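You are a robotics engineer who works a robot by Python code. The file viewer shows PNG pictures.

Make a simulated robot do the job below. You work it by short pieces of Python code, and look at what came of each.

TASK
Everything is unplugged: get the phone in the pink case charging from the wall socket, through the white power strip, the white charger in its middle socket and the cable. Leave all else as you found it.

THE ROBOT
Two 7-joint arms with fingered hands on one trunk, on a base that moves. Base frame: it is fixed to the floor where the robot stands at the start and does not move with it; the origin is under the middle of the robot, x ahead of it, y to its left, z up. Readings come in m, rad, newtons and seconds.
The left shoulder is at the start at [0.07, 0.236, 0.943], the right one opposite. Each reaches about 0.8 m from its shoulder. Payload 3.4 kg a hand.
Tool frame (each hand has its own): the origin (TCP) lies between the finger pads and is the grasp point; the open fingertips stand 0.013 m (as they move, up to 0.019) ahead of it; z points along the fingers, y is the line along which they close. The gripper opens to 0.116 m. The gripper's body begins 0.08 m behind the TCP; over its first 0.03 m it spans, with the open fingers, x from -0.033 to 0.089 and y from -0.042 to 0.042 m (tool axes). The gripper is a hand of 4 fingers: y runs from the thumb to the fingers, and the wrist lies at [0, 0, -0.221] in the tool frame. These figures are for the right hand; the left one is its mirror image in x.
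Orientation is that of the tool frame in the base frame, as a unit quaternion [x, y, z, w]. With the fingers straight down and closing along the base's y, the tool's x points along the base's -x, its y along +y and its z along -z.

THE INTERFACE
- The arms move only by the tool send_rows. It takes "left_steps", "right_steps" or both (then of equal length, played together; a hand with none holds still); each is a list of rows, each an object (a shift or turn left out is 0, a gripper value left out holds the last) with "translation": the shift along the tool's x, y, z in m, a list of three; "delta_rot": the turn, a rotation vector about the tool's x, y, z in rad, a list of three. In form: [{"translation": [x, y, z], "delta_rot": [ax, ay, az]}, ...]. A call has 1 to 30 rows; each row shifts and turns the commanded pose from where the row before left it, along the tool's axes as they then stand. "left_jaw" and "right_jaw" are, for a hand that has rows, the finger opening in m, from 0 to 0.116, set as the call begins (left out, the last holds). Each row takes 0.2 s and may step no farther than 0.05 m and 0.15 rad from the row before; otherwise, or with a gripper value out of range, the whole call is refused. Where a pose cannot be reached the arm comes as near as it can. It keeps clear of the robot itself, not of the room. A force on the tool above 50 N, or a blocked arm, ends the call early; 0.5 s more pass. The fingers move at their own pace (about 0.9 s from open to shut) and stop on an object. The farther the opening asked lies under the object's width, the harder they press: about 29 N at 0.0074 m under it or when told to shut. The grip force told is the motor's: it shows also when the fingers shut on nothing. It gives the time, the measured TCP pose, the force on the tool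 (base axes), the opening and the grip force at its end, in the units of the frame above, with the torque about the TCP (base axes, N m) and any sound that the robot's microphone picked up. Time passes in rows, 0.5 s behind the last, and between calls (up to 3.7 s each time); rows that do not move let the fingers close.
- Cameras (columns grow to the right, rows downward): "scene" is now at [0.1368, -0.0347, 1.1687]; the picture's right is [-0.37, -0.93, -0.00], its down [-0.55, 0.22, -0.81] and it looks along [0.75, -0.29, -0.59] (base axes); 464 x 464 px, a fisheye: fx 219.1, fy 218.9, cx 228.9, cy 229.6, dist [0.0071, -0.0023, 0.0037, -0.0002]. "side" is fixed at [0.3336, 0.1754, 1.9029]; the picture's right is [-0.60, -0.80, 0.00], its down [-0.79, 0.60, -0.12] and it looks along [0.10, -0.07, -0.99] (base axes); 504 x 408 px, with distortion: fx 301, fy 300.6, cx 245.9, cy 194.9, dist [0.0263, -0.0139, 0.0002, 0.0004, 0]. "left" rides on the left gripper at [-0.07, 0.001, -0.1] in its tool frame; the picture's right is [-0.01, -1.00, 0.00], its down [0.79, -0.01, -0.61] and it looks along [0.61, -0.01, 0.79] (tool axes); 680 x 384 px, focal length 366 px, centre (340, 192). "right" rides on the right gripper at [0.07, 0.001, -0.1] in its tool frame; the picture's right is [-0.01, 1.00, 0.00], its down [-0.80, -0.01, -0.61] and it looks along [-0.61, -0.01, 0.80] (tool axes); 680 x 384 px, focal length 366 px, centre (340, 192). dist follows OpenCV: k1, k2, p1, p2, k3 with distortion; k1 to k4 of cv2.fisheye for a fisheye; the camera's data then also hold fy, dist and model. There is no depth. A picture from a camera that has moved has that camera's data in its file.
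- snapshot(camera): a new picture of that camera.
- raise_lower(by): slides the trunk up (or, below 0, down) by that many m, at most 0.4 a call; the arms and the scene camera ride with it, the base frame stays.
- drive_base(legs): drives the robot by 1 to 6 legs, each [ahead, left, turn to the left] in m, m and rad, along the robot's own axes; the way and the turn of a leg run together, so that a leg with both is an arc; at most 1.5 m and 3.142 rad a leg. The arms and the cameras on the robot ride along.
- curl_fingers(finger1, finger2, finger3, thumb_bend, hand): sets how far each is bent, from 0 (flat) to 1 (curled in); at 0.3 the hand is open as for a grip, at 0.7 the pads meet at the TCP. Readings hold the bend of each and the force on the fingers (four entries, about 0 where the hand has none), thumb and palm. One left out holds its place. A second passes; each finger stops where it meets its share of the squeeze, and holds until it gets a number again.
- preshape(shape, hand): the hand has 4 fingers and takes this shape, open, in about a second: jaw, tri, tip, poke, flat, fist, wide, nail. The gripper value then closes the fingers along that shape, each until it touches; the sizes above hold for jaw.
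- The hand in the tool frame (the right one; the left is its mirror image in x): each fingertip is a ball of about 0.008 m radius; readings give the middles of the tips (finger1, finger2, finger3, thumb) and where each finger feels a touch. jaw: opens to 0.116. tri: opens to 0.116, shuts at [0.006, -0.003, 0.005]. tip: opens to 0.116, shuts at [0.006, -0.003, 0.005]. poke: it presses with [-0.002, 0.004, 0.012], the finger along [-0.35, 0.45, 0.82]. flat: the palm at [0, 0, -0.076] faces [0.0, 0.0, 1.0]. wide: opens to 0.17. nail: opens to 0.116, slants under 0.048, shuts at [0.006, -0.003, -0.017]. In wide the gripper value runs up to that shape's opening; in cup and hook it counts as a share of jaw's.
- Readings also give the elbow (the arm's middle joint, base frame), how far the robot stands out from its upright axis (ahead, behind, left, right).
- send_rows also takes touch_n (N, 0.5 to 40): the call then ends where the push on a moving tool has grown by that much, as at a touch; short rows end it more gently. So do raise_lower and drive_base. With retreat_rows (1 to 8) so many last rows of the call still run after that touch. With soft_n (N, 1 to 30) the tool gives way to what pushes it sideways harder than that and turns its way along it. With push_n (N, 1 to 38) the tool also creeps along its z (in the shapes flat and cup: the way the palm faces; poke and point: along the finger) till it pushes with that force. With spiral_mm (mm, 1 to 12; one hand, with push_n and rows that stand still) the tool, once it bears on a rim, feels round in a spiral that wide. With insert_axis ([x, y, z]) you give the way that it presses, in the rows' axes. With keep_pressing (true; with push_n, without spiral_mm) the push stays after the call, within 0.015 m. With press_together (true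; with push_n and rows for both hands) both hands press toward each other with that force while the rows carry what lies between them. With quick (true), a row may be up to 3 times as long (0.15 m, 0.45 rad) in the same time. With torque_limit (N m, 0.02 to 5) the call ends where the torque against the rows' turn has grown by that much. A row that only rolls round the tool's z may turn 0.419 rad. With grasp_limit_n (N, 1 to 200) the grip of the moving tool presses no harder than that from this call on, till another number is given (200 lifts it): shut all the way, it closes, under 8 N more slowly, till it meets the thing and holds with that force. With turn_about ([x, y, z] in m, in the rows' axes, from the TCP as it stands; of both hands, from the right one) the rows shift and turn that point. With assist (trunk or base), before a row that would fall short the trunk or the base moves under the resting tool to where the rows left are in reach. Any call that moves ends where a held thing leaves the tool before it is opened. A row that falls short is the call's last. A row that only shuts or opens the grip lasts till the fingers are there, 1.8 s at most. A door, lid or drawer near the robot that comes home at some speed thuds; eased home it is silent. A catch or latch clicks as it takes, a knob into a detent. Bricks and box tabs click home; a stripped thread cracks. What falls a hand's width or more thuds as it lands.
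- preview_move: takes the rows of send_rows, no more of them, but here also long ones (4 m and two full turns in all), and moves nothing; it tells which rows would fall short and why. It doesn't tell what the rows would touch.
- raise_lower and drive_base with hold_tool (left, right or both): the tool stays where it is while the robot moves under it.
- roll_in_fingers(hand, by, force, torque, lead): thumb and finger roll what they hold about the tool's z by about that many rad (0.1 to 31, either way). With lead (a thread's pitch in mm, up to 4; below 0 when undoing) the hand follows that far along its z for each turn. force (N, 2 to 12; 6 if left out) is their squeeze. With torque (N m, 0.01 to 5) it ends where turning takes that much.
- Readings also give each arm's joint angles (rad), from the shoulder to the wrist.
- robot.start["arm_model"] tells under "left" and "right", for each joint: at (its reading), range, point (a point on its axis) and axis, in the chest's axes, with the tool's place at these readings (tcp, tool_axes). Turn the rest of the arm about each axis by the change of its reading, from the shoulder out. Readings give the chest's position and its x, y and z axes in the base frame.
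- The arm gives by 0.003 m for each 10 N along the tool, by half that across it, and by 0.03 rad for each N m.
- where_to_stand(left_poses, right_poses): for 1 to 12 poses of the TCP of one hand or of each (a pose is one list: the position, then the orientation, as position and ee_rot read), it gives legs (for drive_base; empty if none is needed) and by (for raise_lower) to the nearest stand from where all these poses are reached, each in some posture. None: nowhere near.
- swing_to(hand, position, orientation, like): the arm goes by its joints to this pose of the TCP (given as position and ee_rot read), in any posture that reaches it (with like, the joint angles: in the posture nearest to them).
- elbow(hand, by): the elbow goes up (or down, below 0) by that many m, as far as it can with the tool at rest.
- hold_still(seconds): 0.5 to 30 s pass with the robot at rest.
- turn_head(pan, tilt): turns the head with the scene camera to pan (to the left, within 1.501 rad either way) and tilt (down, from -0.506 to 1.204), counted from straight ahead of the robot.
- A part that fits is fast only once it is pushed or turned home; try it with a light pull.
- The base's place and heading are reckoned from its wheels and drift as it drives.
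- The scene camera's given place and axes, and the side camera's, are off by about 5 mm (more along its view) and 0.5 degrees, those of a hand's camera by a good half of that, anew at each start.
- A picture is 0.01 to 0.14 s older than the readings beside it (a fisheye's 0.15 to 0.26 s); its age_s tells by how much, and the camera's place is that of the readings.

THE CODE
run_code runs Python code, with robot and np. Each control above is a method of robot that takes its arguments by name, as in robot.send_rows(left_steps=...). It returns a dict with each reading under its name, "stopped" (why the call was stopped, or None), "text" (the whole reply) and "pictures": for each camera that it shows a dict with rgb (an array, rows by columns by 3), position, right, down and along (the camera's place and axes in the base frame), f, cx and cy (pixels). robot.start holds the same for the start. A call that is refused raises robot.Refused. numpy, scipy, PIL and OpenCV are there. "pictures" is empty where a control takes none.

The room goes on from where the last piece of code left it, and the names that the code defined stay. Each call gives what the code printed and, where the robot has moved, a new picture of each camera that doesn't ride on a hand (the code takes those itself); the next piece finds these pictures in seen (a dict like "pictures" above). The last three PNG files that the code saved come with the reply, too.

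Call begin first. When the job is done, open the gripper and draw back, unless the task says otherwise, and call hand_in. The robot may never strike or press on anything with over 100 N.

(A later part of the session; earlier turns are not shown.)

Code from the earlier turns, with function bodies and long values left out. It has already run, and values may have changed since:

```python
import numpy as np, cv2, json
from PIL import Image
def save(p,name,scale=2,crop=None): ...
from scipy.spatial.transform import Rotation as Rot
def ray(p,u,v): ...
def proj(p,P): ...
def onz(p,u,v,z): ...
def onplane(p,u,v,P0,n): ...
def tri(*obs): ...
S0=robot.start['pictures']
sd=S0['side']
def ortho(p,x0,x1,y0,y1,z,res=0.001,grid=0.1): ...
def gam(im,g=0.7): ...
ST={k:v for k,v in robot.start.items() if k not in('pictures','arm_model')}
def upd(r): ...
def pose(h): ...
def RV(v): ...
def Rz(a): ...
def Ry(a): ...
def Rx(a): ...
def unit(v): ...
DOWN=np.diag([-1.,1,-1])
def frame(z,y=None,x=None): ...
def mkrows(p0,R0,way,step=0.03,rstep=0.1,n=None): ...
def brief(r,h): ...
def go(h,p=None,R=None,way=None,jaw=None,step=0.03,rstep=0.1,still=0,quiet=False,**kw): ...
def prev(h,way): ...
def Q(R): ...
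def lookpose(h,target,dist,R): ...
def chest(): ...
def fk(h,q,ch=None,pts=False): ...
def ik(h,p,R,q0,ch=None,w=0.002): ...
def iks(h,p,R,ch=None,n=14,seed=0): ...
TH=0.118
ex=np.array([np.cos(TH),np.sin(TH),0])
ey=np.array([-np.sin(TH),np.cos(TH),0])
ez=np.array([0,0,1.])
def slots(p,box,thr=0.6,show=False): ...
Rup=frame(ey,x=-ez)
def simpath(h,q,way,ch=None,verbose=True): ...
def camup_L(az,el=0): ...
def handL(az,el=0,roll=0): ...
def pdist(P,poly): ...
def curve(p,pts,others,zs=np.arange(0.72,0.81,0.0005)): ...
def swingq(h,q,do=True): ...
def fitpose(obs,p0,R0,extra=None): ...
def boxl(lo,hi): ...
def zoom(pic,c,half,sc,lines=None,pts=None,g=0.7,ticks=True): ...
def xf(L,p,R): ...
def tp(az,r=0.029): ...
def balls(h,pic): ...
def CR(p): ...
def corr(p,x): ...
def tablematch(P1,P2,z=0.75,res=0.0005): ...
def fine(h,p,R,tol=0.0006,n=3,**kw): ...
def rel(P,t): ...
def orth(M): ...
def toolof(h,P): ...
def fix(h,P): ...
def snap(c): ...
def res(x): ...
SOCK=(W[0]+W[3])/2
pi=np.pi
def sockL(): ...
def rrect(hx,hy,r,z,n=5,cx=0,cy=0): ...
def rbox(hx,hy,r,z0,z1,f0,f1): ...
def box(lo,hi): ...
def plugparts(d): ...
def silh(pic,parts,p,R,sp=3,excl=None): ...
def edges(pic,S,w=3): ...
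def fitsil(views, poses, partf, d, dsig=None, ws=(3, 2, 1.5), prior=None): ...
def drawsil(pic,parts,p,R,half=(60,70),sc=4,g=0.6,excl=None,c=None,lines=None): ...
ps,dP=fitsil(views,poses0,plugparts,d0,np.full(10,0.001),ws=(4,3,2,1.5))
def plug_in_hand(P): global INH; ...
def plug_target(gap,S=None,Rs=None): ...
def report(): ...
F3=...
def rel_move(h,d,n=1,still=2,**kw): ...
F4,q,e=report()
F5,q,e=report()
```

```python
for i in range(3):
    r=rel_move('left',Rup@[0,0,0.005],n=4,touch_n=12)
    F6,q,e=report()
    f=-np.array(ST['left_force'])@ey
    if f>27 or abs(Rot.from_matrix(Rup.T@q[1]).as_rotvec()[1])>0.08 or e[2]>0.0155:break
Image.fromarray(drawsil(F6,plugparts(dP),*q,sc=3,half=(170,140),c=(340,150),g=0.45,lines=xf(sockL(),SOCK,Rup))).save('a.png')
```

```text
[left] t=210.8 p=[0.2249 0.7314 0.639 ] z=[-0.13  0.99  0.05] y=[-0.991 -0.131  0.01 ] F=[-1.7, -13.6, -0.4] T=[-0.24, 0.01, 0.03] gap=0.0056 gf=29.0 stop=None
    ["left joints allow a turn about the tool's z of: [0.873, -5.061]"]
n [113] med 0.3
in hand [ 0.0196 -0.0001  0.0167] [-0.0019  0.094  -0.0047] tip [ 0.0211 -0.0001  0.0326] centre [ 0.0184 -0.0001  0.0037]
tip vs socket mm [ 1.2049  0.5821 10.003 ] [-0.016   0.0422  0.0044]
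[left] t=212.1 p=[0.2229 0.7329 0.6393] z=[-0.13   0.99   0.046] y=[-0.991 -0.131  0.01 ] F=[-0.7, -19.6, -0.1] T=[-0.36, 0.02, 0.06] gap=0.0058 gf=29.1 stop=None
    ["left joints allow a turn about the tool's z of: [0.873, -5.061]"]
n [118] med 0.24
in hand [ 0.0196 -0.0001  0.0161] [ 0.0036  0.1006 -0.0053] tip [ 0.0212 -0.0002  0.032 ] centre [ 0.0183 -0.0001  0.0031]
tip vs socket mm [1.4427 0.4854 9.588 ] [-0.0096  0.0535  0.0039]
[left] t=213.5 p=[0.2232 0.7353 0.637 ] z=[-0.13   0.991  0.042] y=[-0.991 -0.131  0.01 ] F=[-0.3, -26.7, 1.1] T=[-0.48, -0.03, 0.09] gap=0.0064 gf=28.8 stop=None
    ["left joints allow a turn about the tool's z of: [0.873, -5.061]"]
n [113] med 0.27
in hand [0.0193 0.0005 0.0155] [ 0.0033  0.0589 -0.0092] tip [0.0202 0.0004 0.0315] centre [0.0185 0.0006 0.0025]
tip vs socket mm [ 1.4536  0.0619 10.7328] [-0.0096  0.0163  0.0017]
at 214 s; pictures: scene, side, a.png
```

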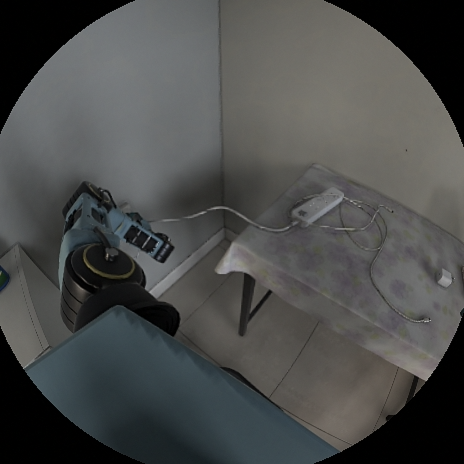

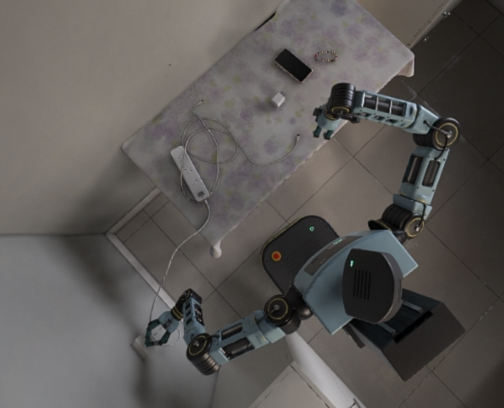

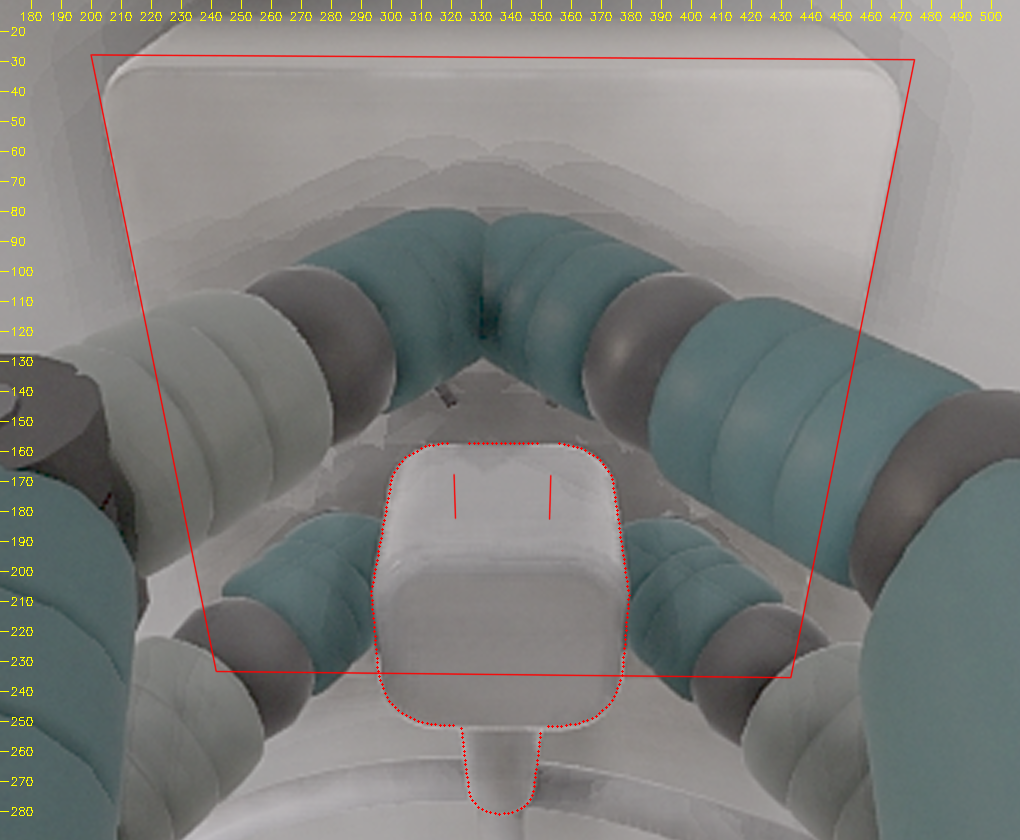

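```python
rel_move('left',Rup@[0,0,-0.010],n=4)
F7,q,e=report();PLW=q
go('left',jaw=0.045,still=6)
rel_move('left',Rup@[0,0,-0.035],n=4)
F8=snap('left');(q,),_=fitsil([(F8,0,None)],[PLW],plugparts,dP,ws=(5,3,2,1.5));print('tip',1000*Rup.T@(q[0]+q[1]@[0,0,.016]-SOCK),Rot.from_matrix(Rup.T@q[1]).as_rotvec())
Image.fromarray(drawsil(F8,plugparts(dP),*q,sc=4,half=(130,110),c=(340,120),g=0.45,lines=xf(sockL(),SOCK,Rup))).save('a.png')
```

```text
[left] t=217.0 p=[0.2245 0.7346 0.6378] z=[-0.128  0.99   0.054] y=[-0.992 -0.129  0.008] F=[-0.5, -7.5, -0.8] T=[-0.15, 0.01, -0.03] gap=0.0063 gf=28.9 stop=None
    ["left joints allow a turn about the tool's z of: [0.873, -5.061]"]
n [111] med 0.25
in hand [0.0193 0.0002 0.0162] [ 0.0099  0.0645 -0.0045] tip [0.0203 0.     0.0321] centre [0.0185 0.0003 0.0032]
tip vs socket mm [ 1.235   0.3688 10.8852] [-0.0015  0.0118  0.0041]
[left] t=220.7 p=[0.2231 0.7343 0.6377] z=[-0.129  0.99   0.053] y=[-0.991 -0.13   0.009] F=[0.3, -0.6, 0.3] T=[0.01, 0.01, 0.02] gap=0.0448 gf=0.1 stop=None
    ["left joints allow a turn about the tool's z of: [0.873, -5.061]"]
[left] t=222.1 p=[0.227  0.7012 0.6399] z=[-0.125  0.991  0.051] y=[-0.992 -0.126  0.009] F=[0.5, 0.1, 0.6] T=[0.02, -0.04, -0.03] gap=0.0449 gf=0.1 stop=None
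    ["left joints allow a turn about the tool's z of: [0.873, -5.061]"]
n [97] med 0.18
tip [2.2938 1.2233 9.0433] [-0.0066  0.0276  0.0077]
at 222 s; pictures: scene, side, a.png
```

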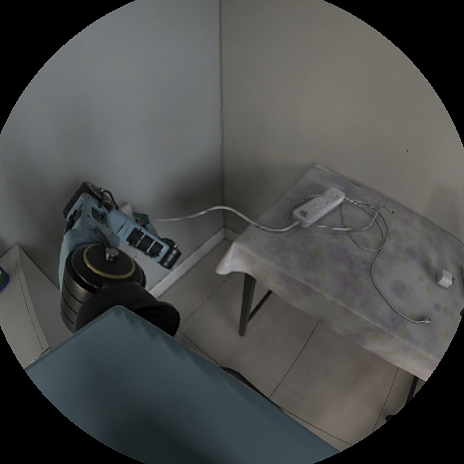

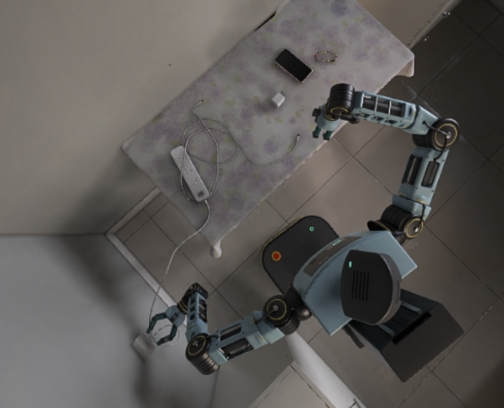

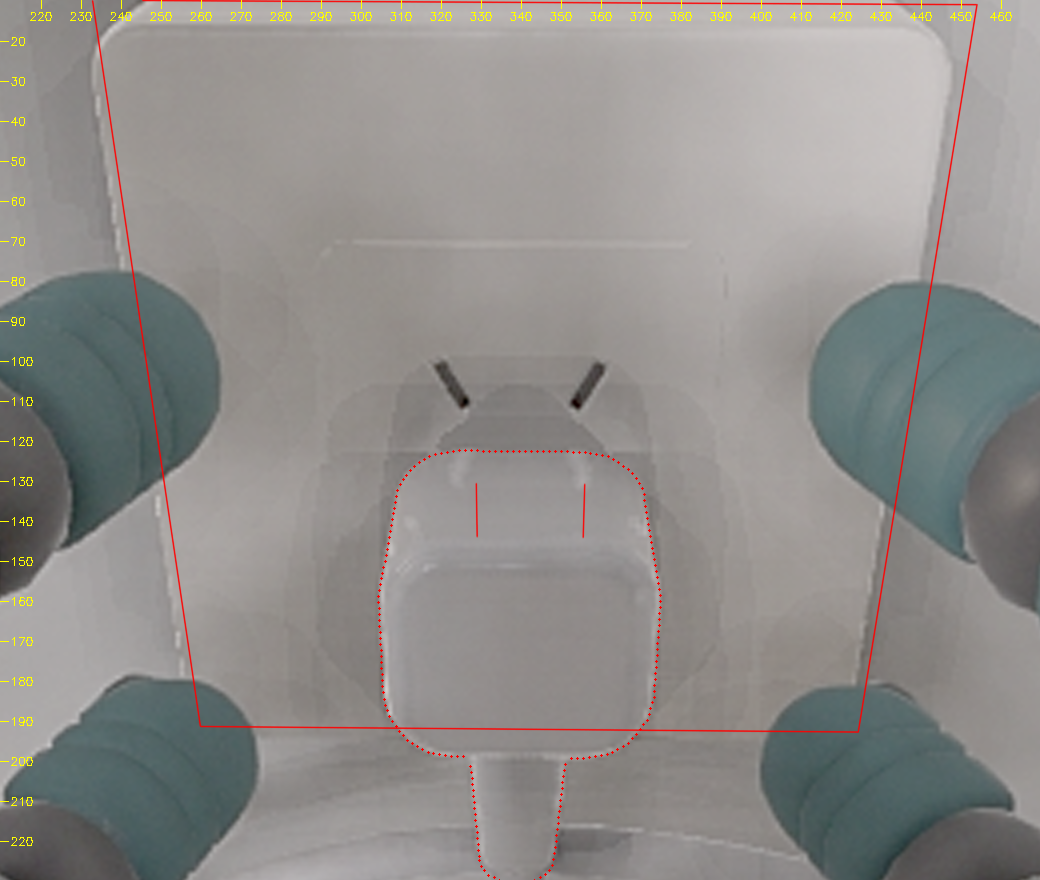

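```python
go('left',jaw=0.0,still=6);print(ST['left_fingertips'])
p,R=pose('left');back=q[0]+q[1]@[0,0,-0.0252]
Rpush=Rup
pt_=back-Rpush@[0.019,0,0.013+0.004]
go('left',pt_,Rpush,step=0.004,rstep=0.02,still=1,touch_n=5)
rel_move('left',Rup@[0,0,0.008],n=4,touch_n=4)
p0,_=pose('left')
for f in(20,30,36):
    r=upd(robot.send_rows(left_steps=[{'translation':[0,0,0]}]*10,push_n=f));brief(r,'left');print('adv',(pose('left')[0]-p0)@ey,ST['left_fingertips'],ST['left_finger forces'])
G1=snap('left');save(gam(G1['rgb']),'a.png',1.5)
```

```text
[left] t=225.3 p=[0.2269 0.7011 0.6401] z=[-0.127  0.991  0.051] y=[-0.992 -0.128  0.009] F=[1.0, -0.3, -1.0] T=[0.04, -0.03, -0.01] gap=0.0 gf=29.0 stop=None
    ["left joints allow a turn about the tool's z of: [0.873, -5.061]"]
[[-0.0191, 0.0043, 0.0042], [0.0188, 0.005, 0.0041], [0.0194, -0.004, 0.0034], [-0.0185, -0.0053, 0.0028]]
[left] t=226.6 p=[0.2244 0.7089 0.6365] z=[-0.122  0.993  0.008] y=[-0.993 -0.122 -0.002] F=[-0.4, -0.5, -0.2] T=[-0.02, -0.02, -0.02] gap=0.0 gf=29.7 stop=None
    ["left joints allow a turn about the tool's z of: [0.873, -5.061]"]
[left] t=227.9 p=[0.2247 0.712  0.6366] z=[-0.122  0.993  0.008] y=[-0.993 -0.122 -0.002] F=[-0.1, -1.5, 0.6] T=[0.01, -0.02, -0.04] gap=0.0 gf=29.3 stop=stopped in row 4 (left hand): the force on the tool changed by as much as was asked; the commanded pose now lies on the row's line, as far along as the tool got
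    ["left joints allow a turn about the tool's z of: [0.873, -5.061]", "stopped in row 4 (left hand): the force on the tool changed by as much as was asked; the commanded pose now lies on the row's line, as far along as the tool got"]
[left] t=230.1 p=[0.2246 0.7117 0.6379] z=[-0.12   0.993 -0.008] y=[-0.993 -0.12   0.   ] F=[-0.2, -20.3, 0.7] T=[-0.36, 0.0, 0.07] gap=0.0 gf=29.0 stop=None
    ["left joints allow a turn about the tool's z of: [0.873, -5.061]"]
adv -0.00028614118715596847 [[-0.0191, 0.0043, 0.0042], [0.0191, 0.0041, 0.0039], [0.0187, -0.0047, 0.0044], [-0.0185, -0.0053, 0.0028]] [0.1, 0.0, 0.1, 0.0, 0.0, 0.0]
[left] t=232.4 p=[0.2244 0.7166 0.6379] z=[-0.119  0.993 -0.009] y=[-0.993 -0.119  0.002] F=[0.0, -31.2, -0.3] T=[-0.51, -0.03, 0.06] gap=0.0 gf=28.7 stop=None
    ["left joints allow a turn about the tool's z of: [0.873, -5.061]", 'heard: snap']
adv 0.00460332984823924 [[-0.0191, 0.0043, 0.0042], [0.0198, 0.005, 0.0041], [0.0185, -0.0041, 0.0037], [-0.0185, -0.0053, 0.0028]] [0.1, 0.0, 0.1, 0.0, 0.0, 0.0]
[left] t=234.7 p=[0.2247 0.7171 0.6379] z=[-0.121  0.993 -0.015] y=[-0.993 -0.121  0.002] F=[-0.2, -37.5, 0.5] T=[-0.56, 0.01, 0.1] gap=0.0 gf=29.3 stop=None
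    ["left joints allow a turn about the tool's z of: [0.873, -5.061]"]
adv 0.0050645349799103056 [[-0.0191, 0.0043, 0.0042], [0.0185, 0.0046, 0.0031], [0.019, -0.0046, 0.0034], [-0.0185, -0.0053, 0.0028]] [0.0, 0.0, 0.0, 0.0, 0.1, 0.0]
at 235 s; pictures: scene, side, a.png
```

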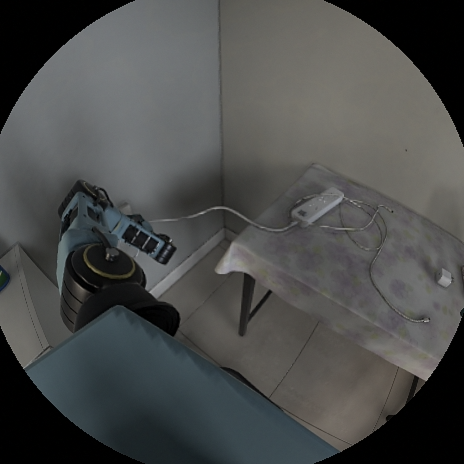

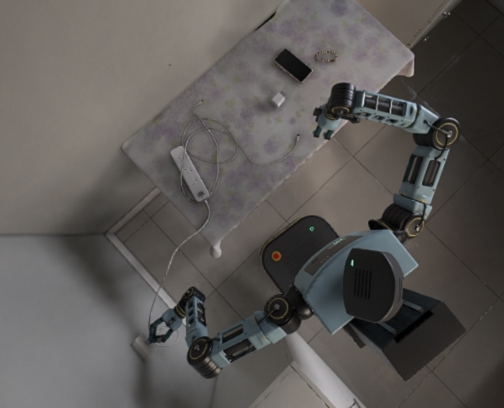

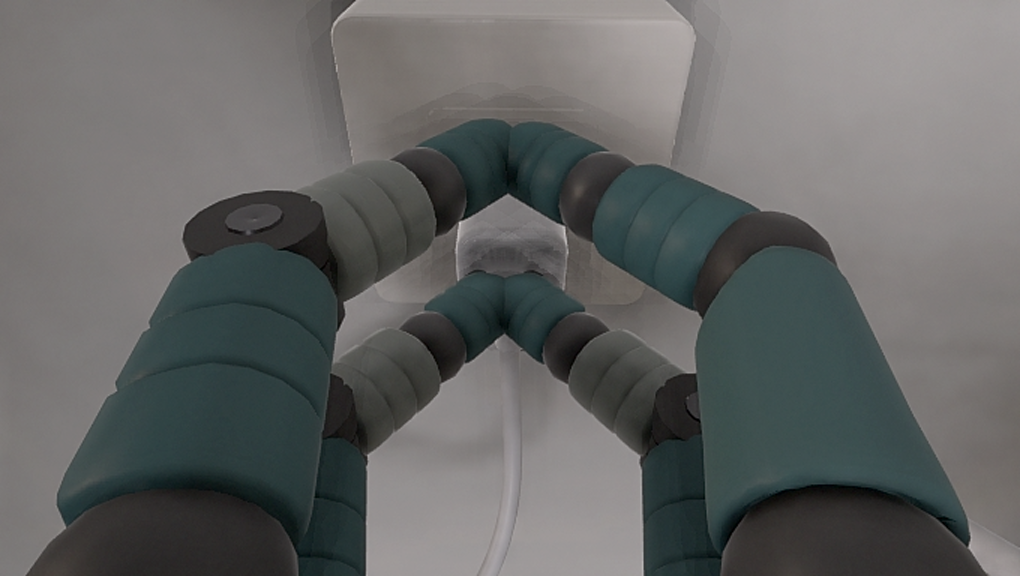

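```python
rel_move('left',Rup@[0,0,-0.05],n=5)
go('left',jaw=0.1,still=3)
G2=snap('left')
Rv=handL(pi/2+TH+0.0,0.0,0)
go('left',SOCK-0.06*ey+0.07*ex+[0,0,0.04],handL(1.5,0,0),step=0.015)
G3=snap('left')
save(np.vstack([gam(G2['rgb']),gam(G3['rgb'])]),'a.png',1.6)
```

```text
[left] t=236.2 p=[0.2276 0.683  0.635 ] z=[-0.119  0.993  0.005] y=[-0.993 -0.119 -0.001] F=[0.2, 0.2, 0.2] T=[0.02, 0.02, 0.0] gap=0.0 gf=29.5 stop=None
    ["left joints allow a turn about the tool's z of: [0.873, -5.061]"]
[left] t=237.8 p=[0.2276 0.6832 0.6351] z=[-0.119  0.993  0.009] y=[-0.993 -0.119 -0.002] F=[-1.1, 0.0, 0.2] T=[-0.02, 0.03, 0.01] gap=0.0998 gf=0.0 stop=None
    ["left joints allow a turn about the tool's z of: [0.873, -5.061]"]
[left] t=239.5 p=[0.2987 0.706  0.6593] z=[ 0.073  0.997 -0.003] y=[-0.997  0.073  0.001] F=[0.5, -1.1, 0.0] T=[-0.01, -0.01, -0.02] gap=0.0998 gf=0.1 stop=None
    ["left joints allow a turn about the tool's z of: [0.698, -5.236]"]
at 240 s; pictures: scene, side, a.png
```

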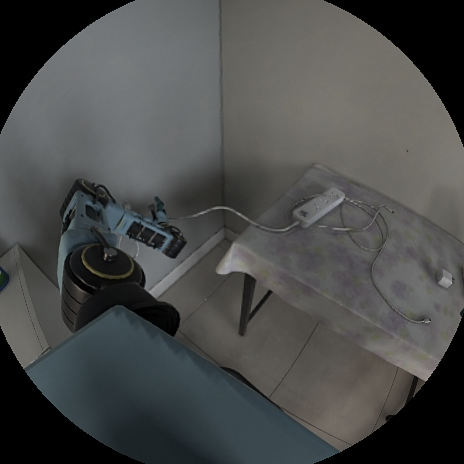

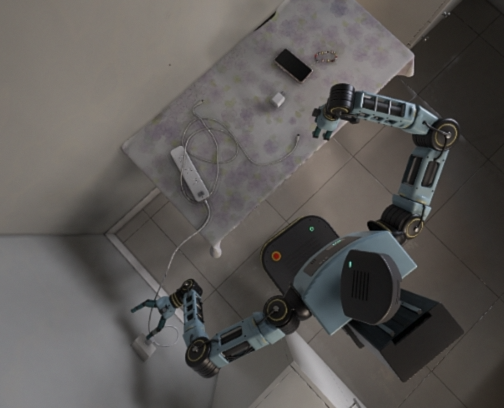

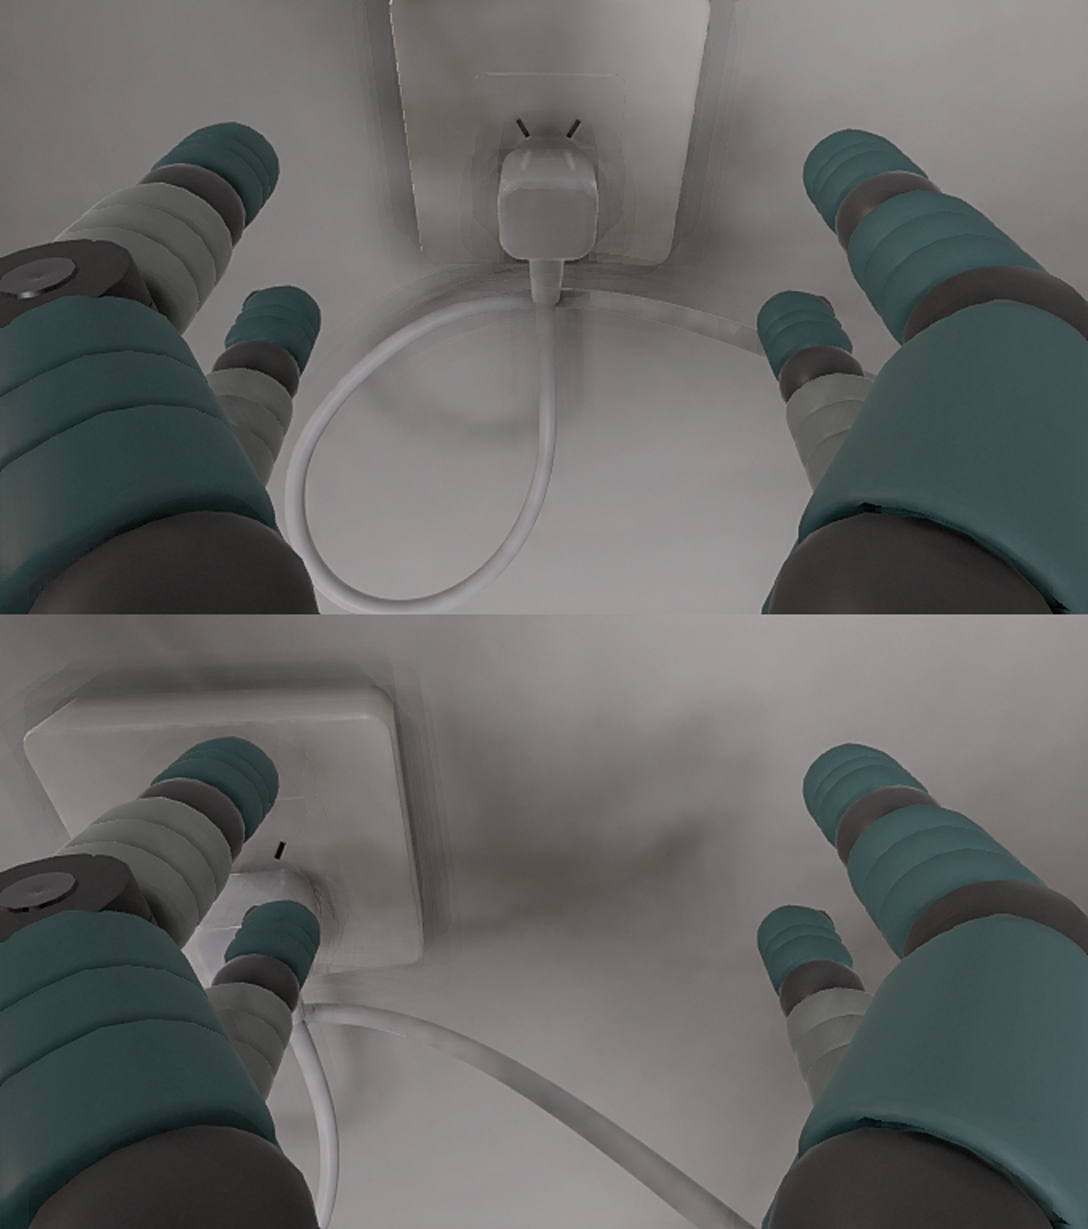

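```python
go('left',way=[([0.30,0.67,0.75],handL(1.35,0,0)),([0.36,0.62,0.86],handL(1.1,-0.3,-0.3)),([0.48,0.48,0.95],handL(0.6,-0.5,-0.8))],step=0.025)
print(ST['left_joint angles'],ST['left_elbow'])
upd(robot.turn_head(pan=0.0,tilt=0.9))
sc=snap('scene');save(gam(sc['rgb']),'a.png',2.5)
print('left foot',onz(S0['scene'],380/2.5,1014/2.5,0),'right foot',onz(S0['scene'],772/2.5,822/2.5,0))
print('base front',onz(sd,790/2.5,540/2.5,0.2),onz(sd,655/2.5,630/2.5,0.2))
```

```text
[left] t=243.9 p=[0.4805 0.4795 0.9503] z=[ 0.724  0.494 -0.481] y=[-0.678  0.381 -0.628] F=[-0.3, -0.2, 0.0] T=[0.0, -0.01, 0.01] gap=0.0998 gf=0.2 stop=None
    ["left joints allow a turn about the tool's z of: [0.175, -5.76]"]
[1.459, 1.684, -1.065, 2.246, 0.855, -1.408, -2.78] [0.0659, 0.5129, 0.9619]
left foot [0.3964 0.2707 0.    ] right foot [ 0.5109 -0.6959  0.    ]
base front [ 0.166  -0.1931  0.2   ] [0.1889 0.1718 0.2   ]
at 245 s; pictures: scene, side, a.png
```

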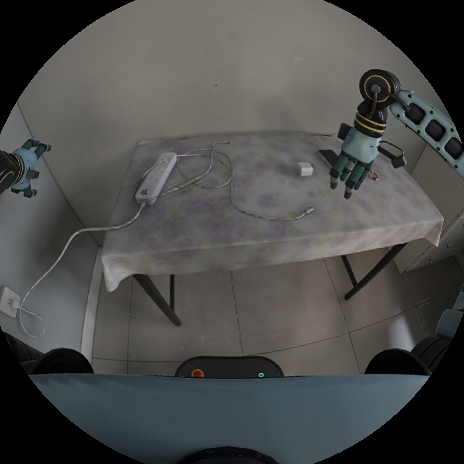

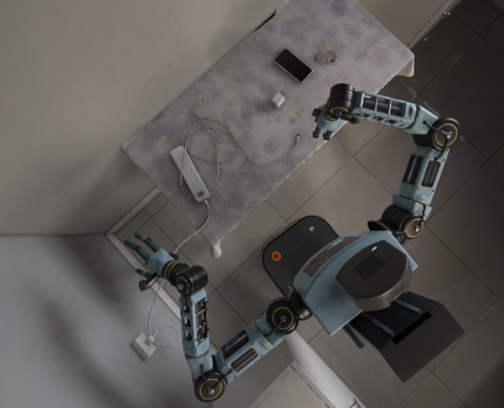

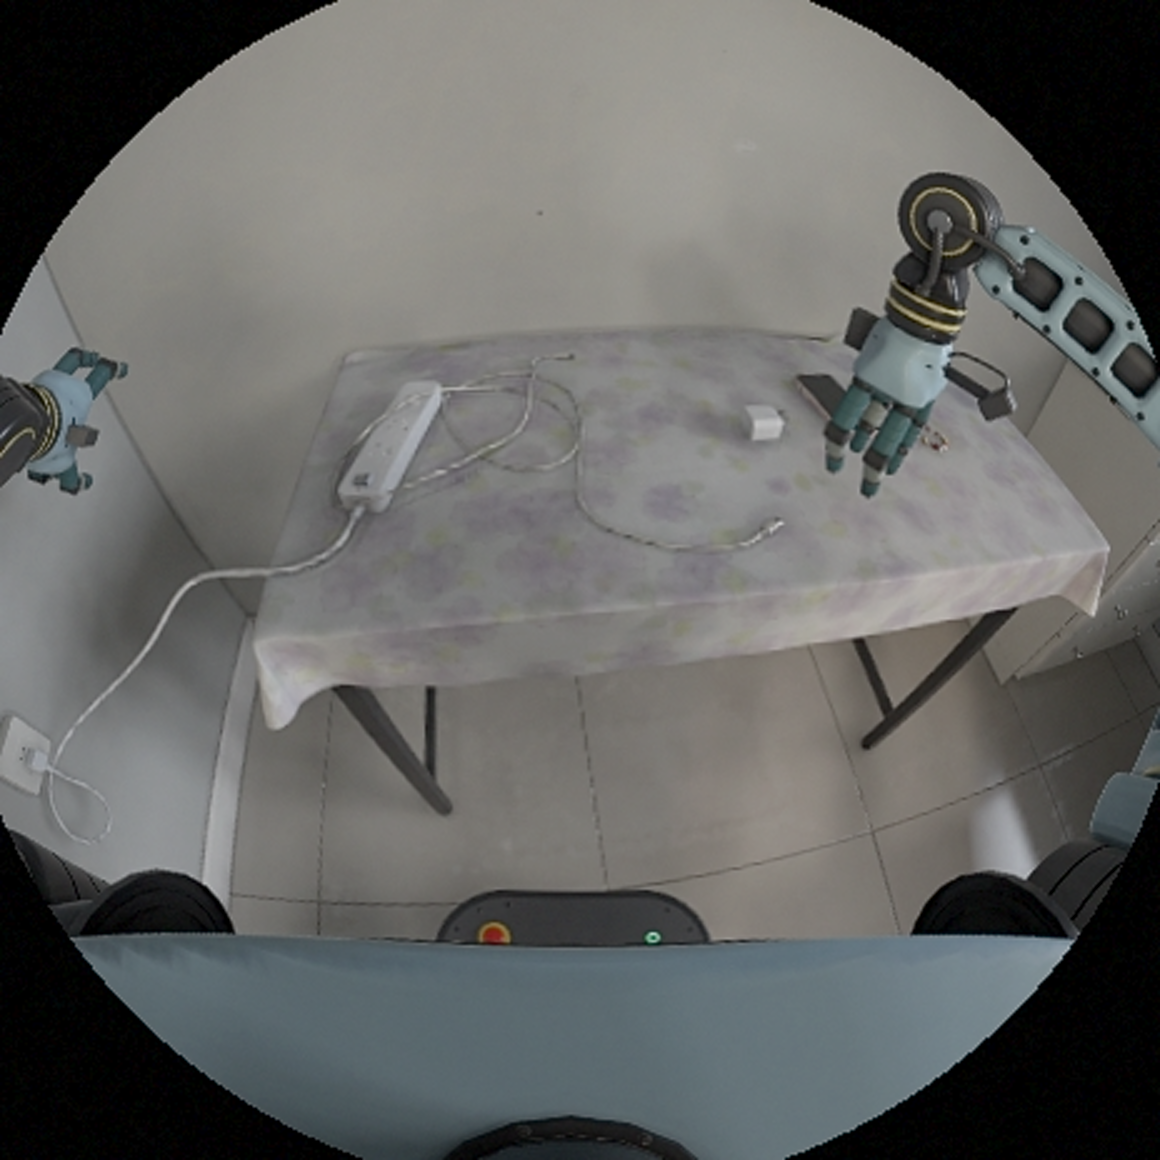

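```python
chN=(np.array([0.183,-0.08,0.943]),Rz(TH))
CHG=np.array([0.68,-0.24,0.767]);MS=np.array([0.645,0.205,0.782])
al=1.0
Rpick=frame([0,-np.sin(al),-np.cos(al)],x=-ez)
Rins=Rx(pi/2)@Rpick
print('pick');o=iks('left',CHG-Rpick@[0.019,0,0.005],Rpick,chN,n=10)
for yaw in(0,pi):
    R=Rz(yaw)@Rins;print('ins',yaw,R[:,2]);o=iks('left',MS+[0,0,0.028]-R@[0.019,0,0.005],R,chN,n=10)
```

```text
pick
0.45 [ 1.35  0.04 -1.38  1.19 -1.18  0.85 -2.38] elbow [0.49 0.18 0.89]
0.39 [ 1.17 -0.02 -1.12  1.19 -1.49  1.02 -2.33] elbow [0.48 0.16 0.85]
0.25 [ 0.97 -0.16 -0.8   1.19  1.31 -1.24  0.79] elbow [0.46 0.13 0.81]
0.02 [ 2.09 -0.28 -2.55  1.19  0.88  0.73  2.87] elbow [0.47 0.1  1.05]
ins 0 [ 0.      0.5403 -0.8415]
0.21 [ 2.04  0.46 -2.02  1.64 -1.5   1.8  -2.22] elbow [0.44 0.29 1.05]
0.02 [ 1.82  0.52 -1.74  1.64 -1.69  1.99 -2.23] elbow [0.45 0.3  1.  ]
ins 3.141592653589793 [-0.     -0.5403 -0.8415]
0.02 [-1.13  2.1   1.11  1.5  -0.79  1.37  0.22] elbow [0.35 0.4  1.  ]
0.02 [ 2.34 -0.17  2.55  1.5  -2.14 -1.5   2.25] elbow [0.44 0.16 1.12]
0.02 [ 2.34  0.87 -2.55  1.5  -0.47  1.24  0.03] elbow [0.35 0.38 1.06]
at 245 s; pictures: none, as the robot has not moved
```

```python
pS=np.array([0.52,0.36,0.98]);RS=Ry(-0.5)@DOWN
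q,e=ik('left',pS,RS,[2.1,0.8,-1.7,1.6,-1.4,1.6,-0.8]);print(q,e);swingq('left',q,False)
try:
    r=upd(robot.swing_to(hand='left',position=pS.tolist(),orientation=Q(RS),like=q.tolist()));brief(r,'left');print(ST['left_joint angles'],ST['left_elbow'])
except robot.Refused as e: print(e)
```

```text
[ 2.2156  1.175  -1.6488  1.6725 -1.5111  1.6215 -1.075 ] 1.1353503882462691e-05
[0.478  0.4806 0.952 ] [ 0.73  0.49 -0.48] [ 0.13 -0.78 -0.61] [0.0646 0.5121 0.9621] [0.3173 0.3713 1.0582]
[0.5498 0.4382 1.0815] [0.96 0.28 0.05] [ 0.26 -0.83 -0.49] [0.0874 0.5117 0.9592] [0.3372 0.3768 1.0702]
[0.5565 0.3478 1.1756] [ 0.9  -0.14  0.41] [ 0.11 -0.84 -0.54] [0.1102 0.5091 0.9622] [0.3569 0.3786 1.0846]
[0.5362 0.2471 1.1815] [ 0.73 -0.59  0.36] [-0.14 -0.64 -0.76] [0.1315 0.5044 0.9708] [0.3754 0.3771 1.102 ]
[0.5269 0.1981 1.1071] [ 0.61 -0.79 -0.07] [-0.39 -0.22 -0.89] [0.1503 0.4978 0.9847] [0.3917 0.3729 1.1226]
[0.5325 0.242  1.0158] [ 0.58 -0.56 -0.59] [-0.67  0.1  -0.74] [0.1655 0.4892 1.003 ] [0.4048 0.3669 1.1468]
[0.52 0.36 0.98] [ 0.48  0.   -0.88] [-0.88 -0.   -0.48] [0.1762 0.479  1.025 ] [0.4138 0.36   1.1744]
[left] t=248.8 p=[0.521  0.3601 0.9799] z=[ 0.48   0.001 -0.877] y=[0.003 1.    0.003] F=[-0.3, 0.2, 0.0] T=[0.01, 0.01, -0.02] gap=0.0999 gf=0.1 stop=None
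[2.143, 1.192, -1.559, 1.691, -1.538, 1.642, -1.073] [0.1758, 0.4806, 1.0203]
at 249 s; pictures: scene, side
```

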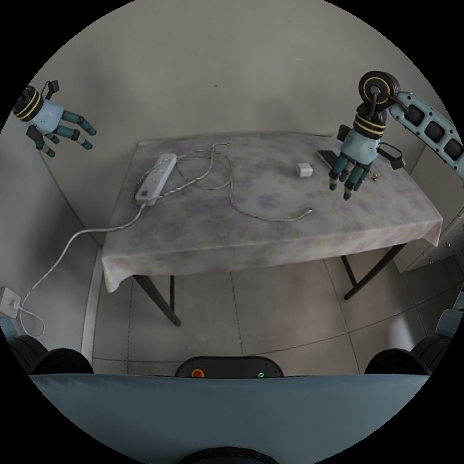

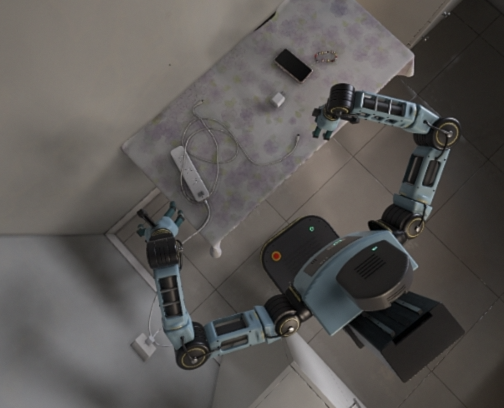

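```python
go('right',[0.44,-0.40,0.94],Rz(0.3)@DOWN,jaw=0.1)
r=upd(robot.drive_base(legs=[[0.06,-0.088,0.0],[0.12,0.0,0.118]]));brief(r,'left');brief(r,'right');print(ST['robot x, y, heading'],ST['chest position'])
sd3=snap('side');save(gam(sd3['rgb']),'a.png',2.5)
```

```text
[right] t=250.5 p=[ 0.4399 -0.4     0.9402] z=[ 0.002  0.002 -1.   ] y=[-0.293  0.956  0.002] F=[-0.4, 0.6, -0.6] T=[0.01, -0.02, 0.02] gap=0.1003 gf=0.0 stop=None
    ["right joints allow a turn about the tool's z of: [1.396, -4.538]"]
[left] t=253.2 p=[0.6549 0.333  0.9811] z=[ 0.477  0.054 -0.877] y=[-0.111  0.994  0.   ] F=[0.3, -0.2, 0.2] T=[0.02, 0.0, 0.0] gap=0.0999 gf=0.1 stop=None
[right] t=253.2 p=[ 0.6604 -0.4303  0.9404] z=[ 0.002 -0.002 -1.   ] y=[-0.396  0.918 -0.002] F=[0.8, 0.3, 0.0] T=[-0.01, -0.03, 0.0] gap=0.1003 gf=0.1 stop=None
[0.1762, -0.0806, 0.115] [0.1808, -0.0829, 0.9428]
at 253 s; pictures: scene, side, a.png
```

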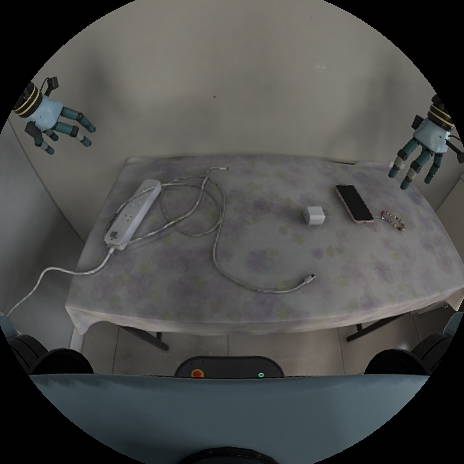

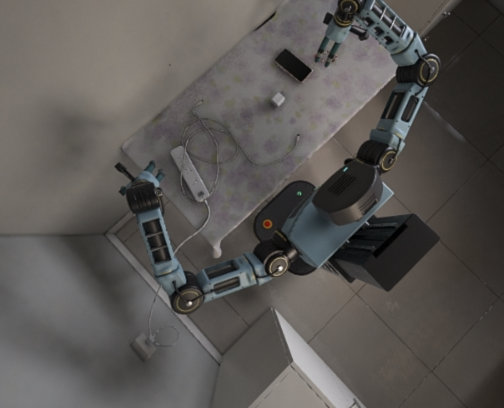

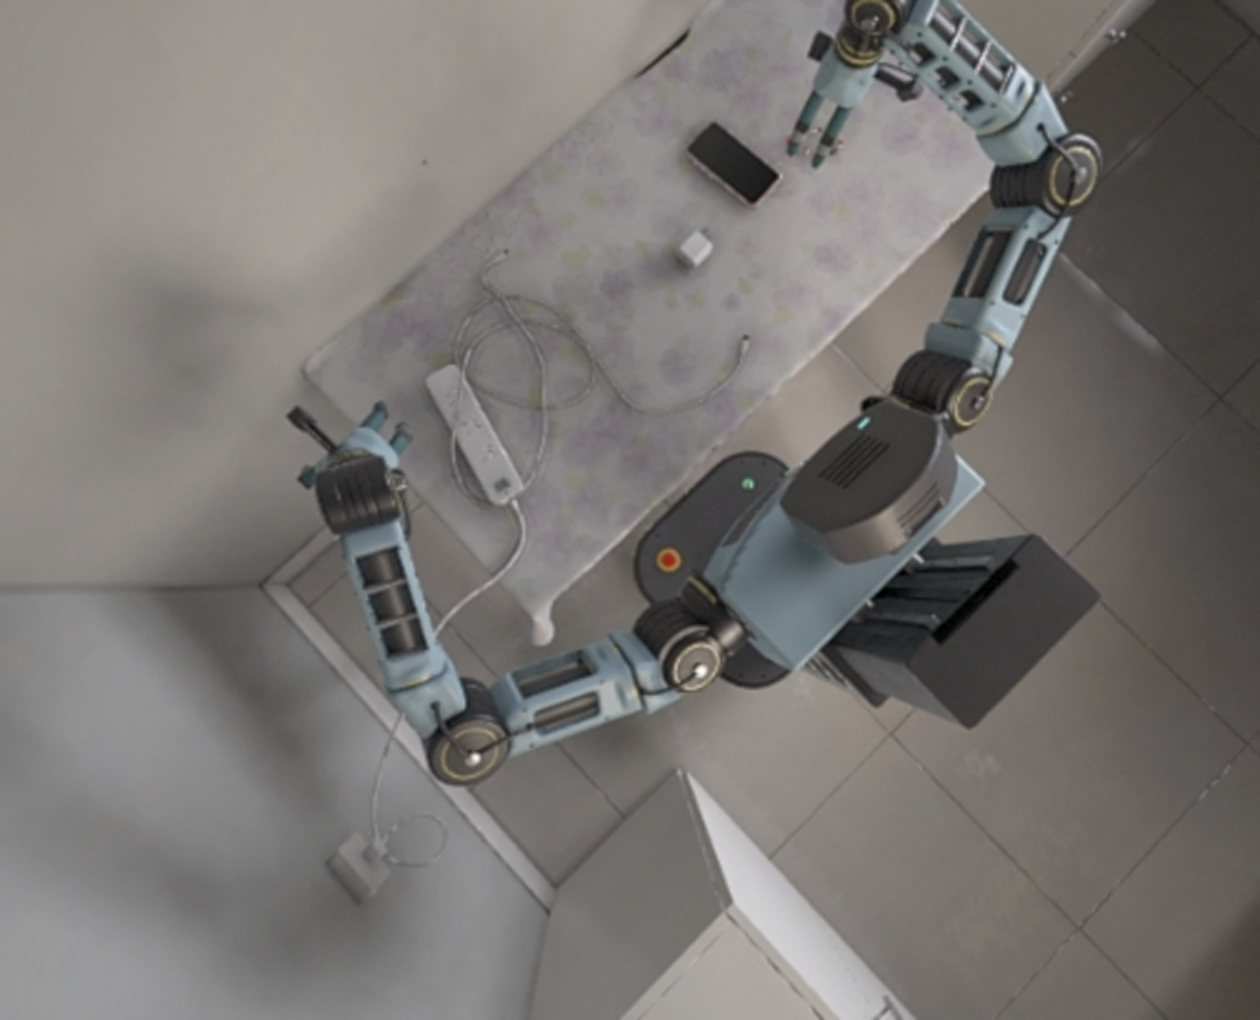

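```python
upd(robot.preshape(shape='wide',hand='left'))
R1=Ry(-0.6)@DOWN
go('left',lookpose('left',[0.63,0.21,0.78],0.24,R1),R1,still=2)
H1=snap('left');save(gam(H1['rgb']),'a.png',2)
Rv=Rz(pi/2)@Ry(-0.1)@DOWN
Rv=Rz(-pi/2)@Ry(-0.15)@DOWN
pv=lookpose('left',[0.64,0.20,0.78],0.21,Rv);print(pv)
prev('left',[(pv,Rv)])
go('left',pv,Rv,still=2);print(ST['left_joint angles'])
H2=snap('left');save(gam(H2['rgb']),'b.png',2)
```

```text
[left] t=256.6 p=[0.6413 0.2107 0.8983] z=[ 0.562  0.003 -0.827] y=[0.003 1.    0.005] F=[0.1, 0.4, -0.9] T=[0.0, 0.01, -0.03] gap=0.1698 gf=0.0 stop=None
    ["left joints allow a turn about the tool's z of: [2.269, -3.665]"]
[0.6411 0.1522 0.8542]
6 every row is in reach
left fingertips at the last pose, as now bent (base frame): [[0.736, 0.138, 0.868], [0.738, 0.176, 0.864], [0.548, 0.176, 0.864], [0.549, 0.138, 0.869]]
[left] t=260.5 p=[0.6429 0.1546 0.8537] z=[-0.001 -0.156 -0.988] y=[ 1.     0.003 -0.002] F=[0.2, 1.0, -0.5] T=[-0.02, 0.01, -0.01] gap=0.1698 gf=0.1 stop=None
    ["left joints allow a turn about the tool's z of: [0.524, -5.76]"]
[1.868, 0.822, -1.571, 1.628, -1.237, 1.67, -2.405]
at 260 s; pictures: scene, side, a.png, b.png
```

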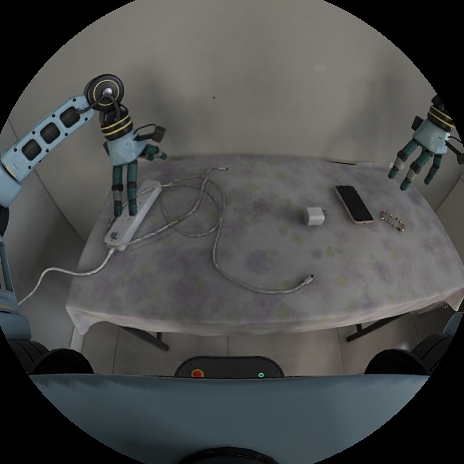

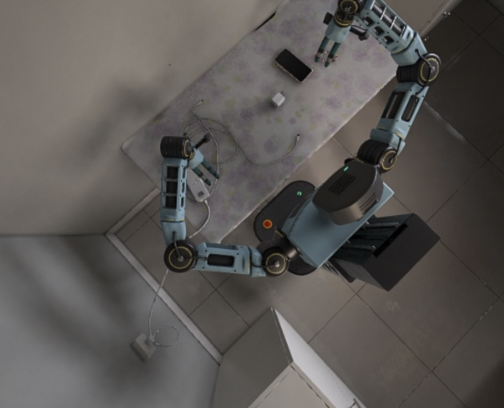

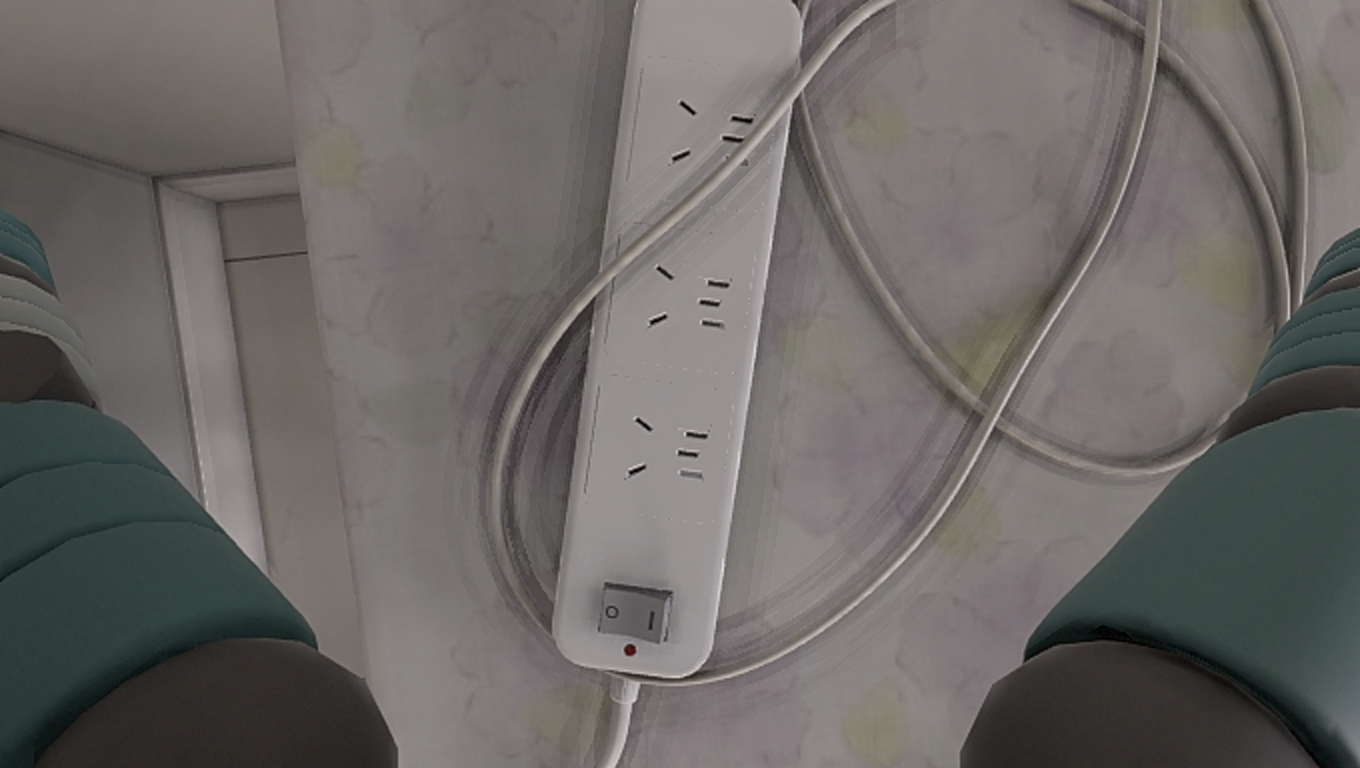

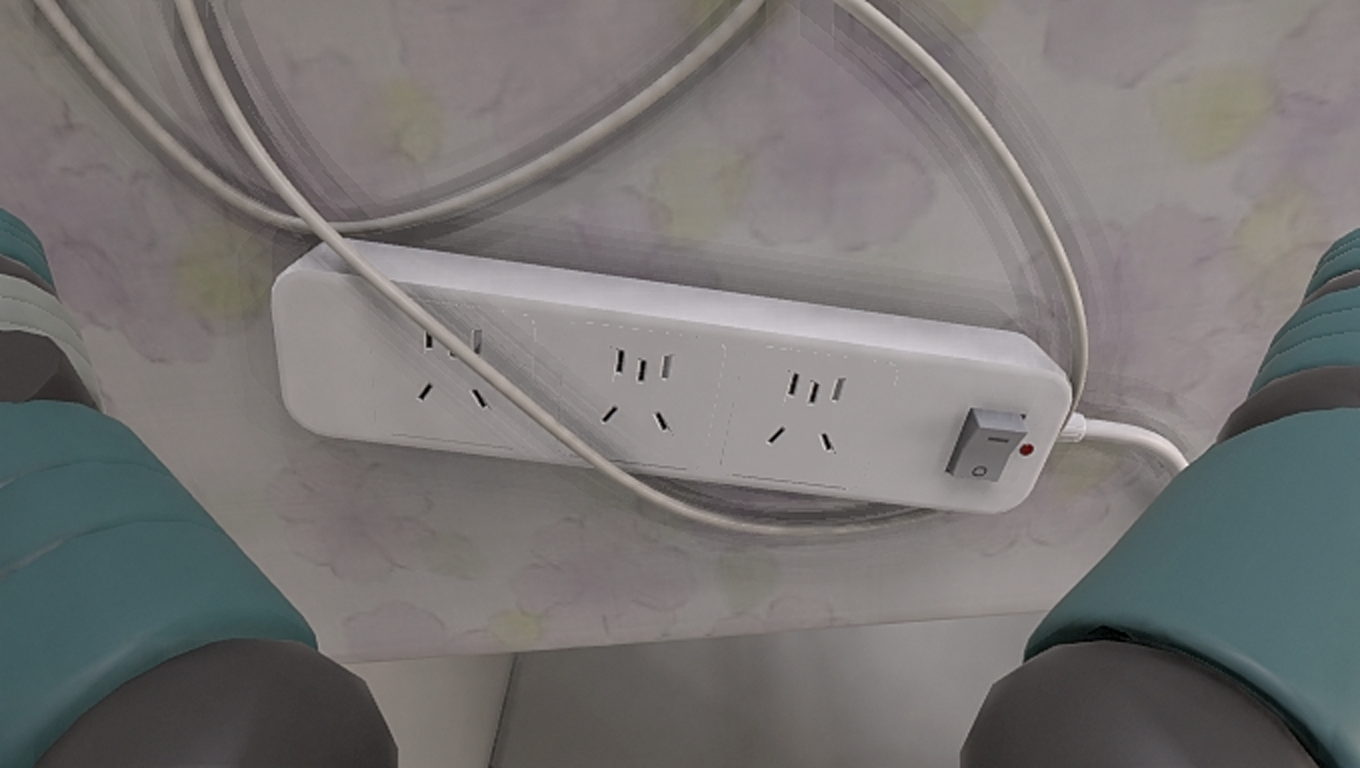

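```python
Image.fromarray(np.hstack([zoom(H1,(345,150),(35,35),9,g=1),zoom(H2,(320,195),(35,35),9,g=1)])).save('c.png')
upd(robot.preshape(shape='jaw',hand='left'))
al=0.75;Rl=frame([0,-np.sin(al),-np.cos(al)],x=-ez)
pl=lookpose('left',CHG,0.2,Rl);print(pl)
go('right',lookpose('right',[0.68,-0.33,0.76],0.22,DOWN)+[0,-0.02,0],DOWN,still=2);print(ST['right_joint angles'])
I1=snap('right');save(gam(I1['rgb']),'a.png',2)
go('right',[0.62,-0.48,0.92],Rz(0.5)@DOWN)
go('left',way=[([0.66,0.0,0.9],Rl),(pl,Rl)],still=2);print(ST['left_joint angles'],ST['left_elbow'])
I2=snap('left');save(gam(I2['rgb']),'b.png',2)
```

```text
[ 0.681  -0.2385  0.8453]
[right] t=263.2 p=[ 0.6176 -0.3472  0.8334] z=[ 0.002 -0.002 -1.   ] y=[-0.002  1.    -0.002] F=[-0.2, -1.0, 0.5] T=[-0.01, 0.02, 0.01] gap=0.1003 gf=0.1 stop=None
    ["right joints allow a turn about the tool's z of: [0.524, -5.411]"]
[2.133, 1.278, -1.84, 2.009, -1.314, 1.749, 2.416]
[right] t=265.6 p=[ 0.6202 -0.4819  0.9192] z=[-0.     0.002 -1.   ] y=[-0.48   0.877  0.002] F=[0.0, 0.7, 0.2] T=[0.01, 0.03, -0.02] gap=0.1003 gf=0.0 stop=None
    ["right joints allow a turn about the tool's z of: [1.571, -4.363]"]
[left] t=269.2 p=[ 0.6819 -0.237   0.843 ] z=[-0.001 -0.677 -0.736] y=[ 1.    -0.001  0.001] F=[0.0, 0.0, -0.1] T=[0.01, 0.01, 0.01] gap=0.1151 gf=0.1 stop=None
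    ["left joints allow a turn about the tool's z of: [0.698, -5.76]"]
[1.66, -0.026, -1.494, 1.098, -1.101, 1.052, -2.22] [0.4972, 0.1526, 0.9746]
at 269 s; pictures: scene, side, c.png, a.png, b.png
```

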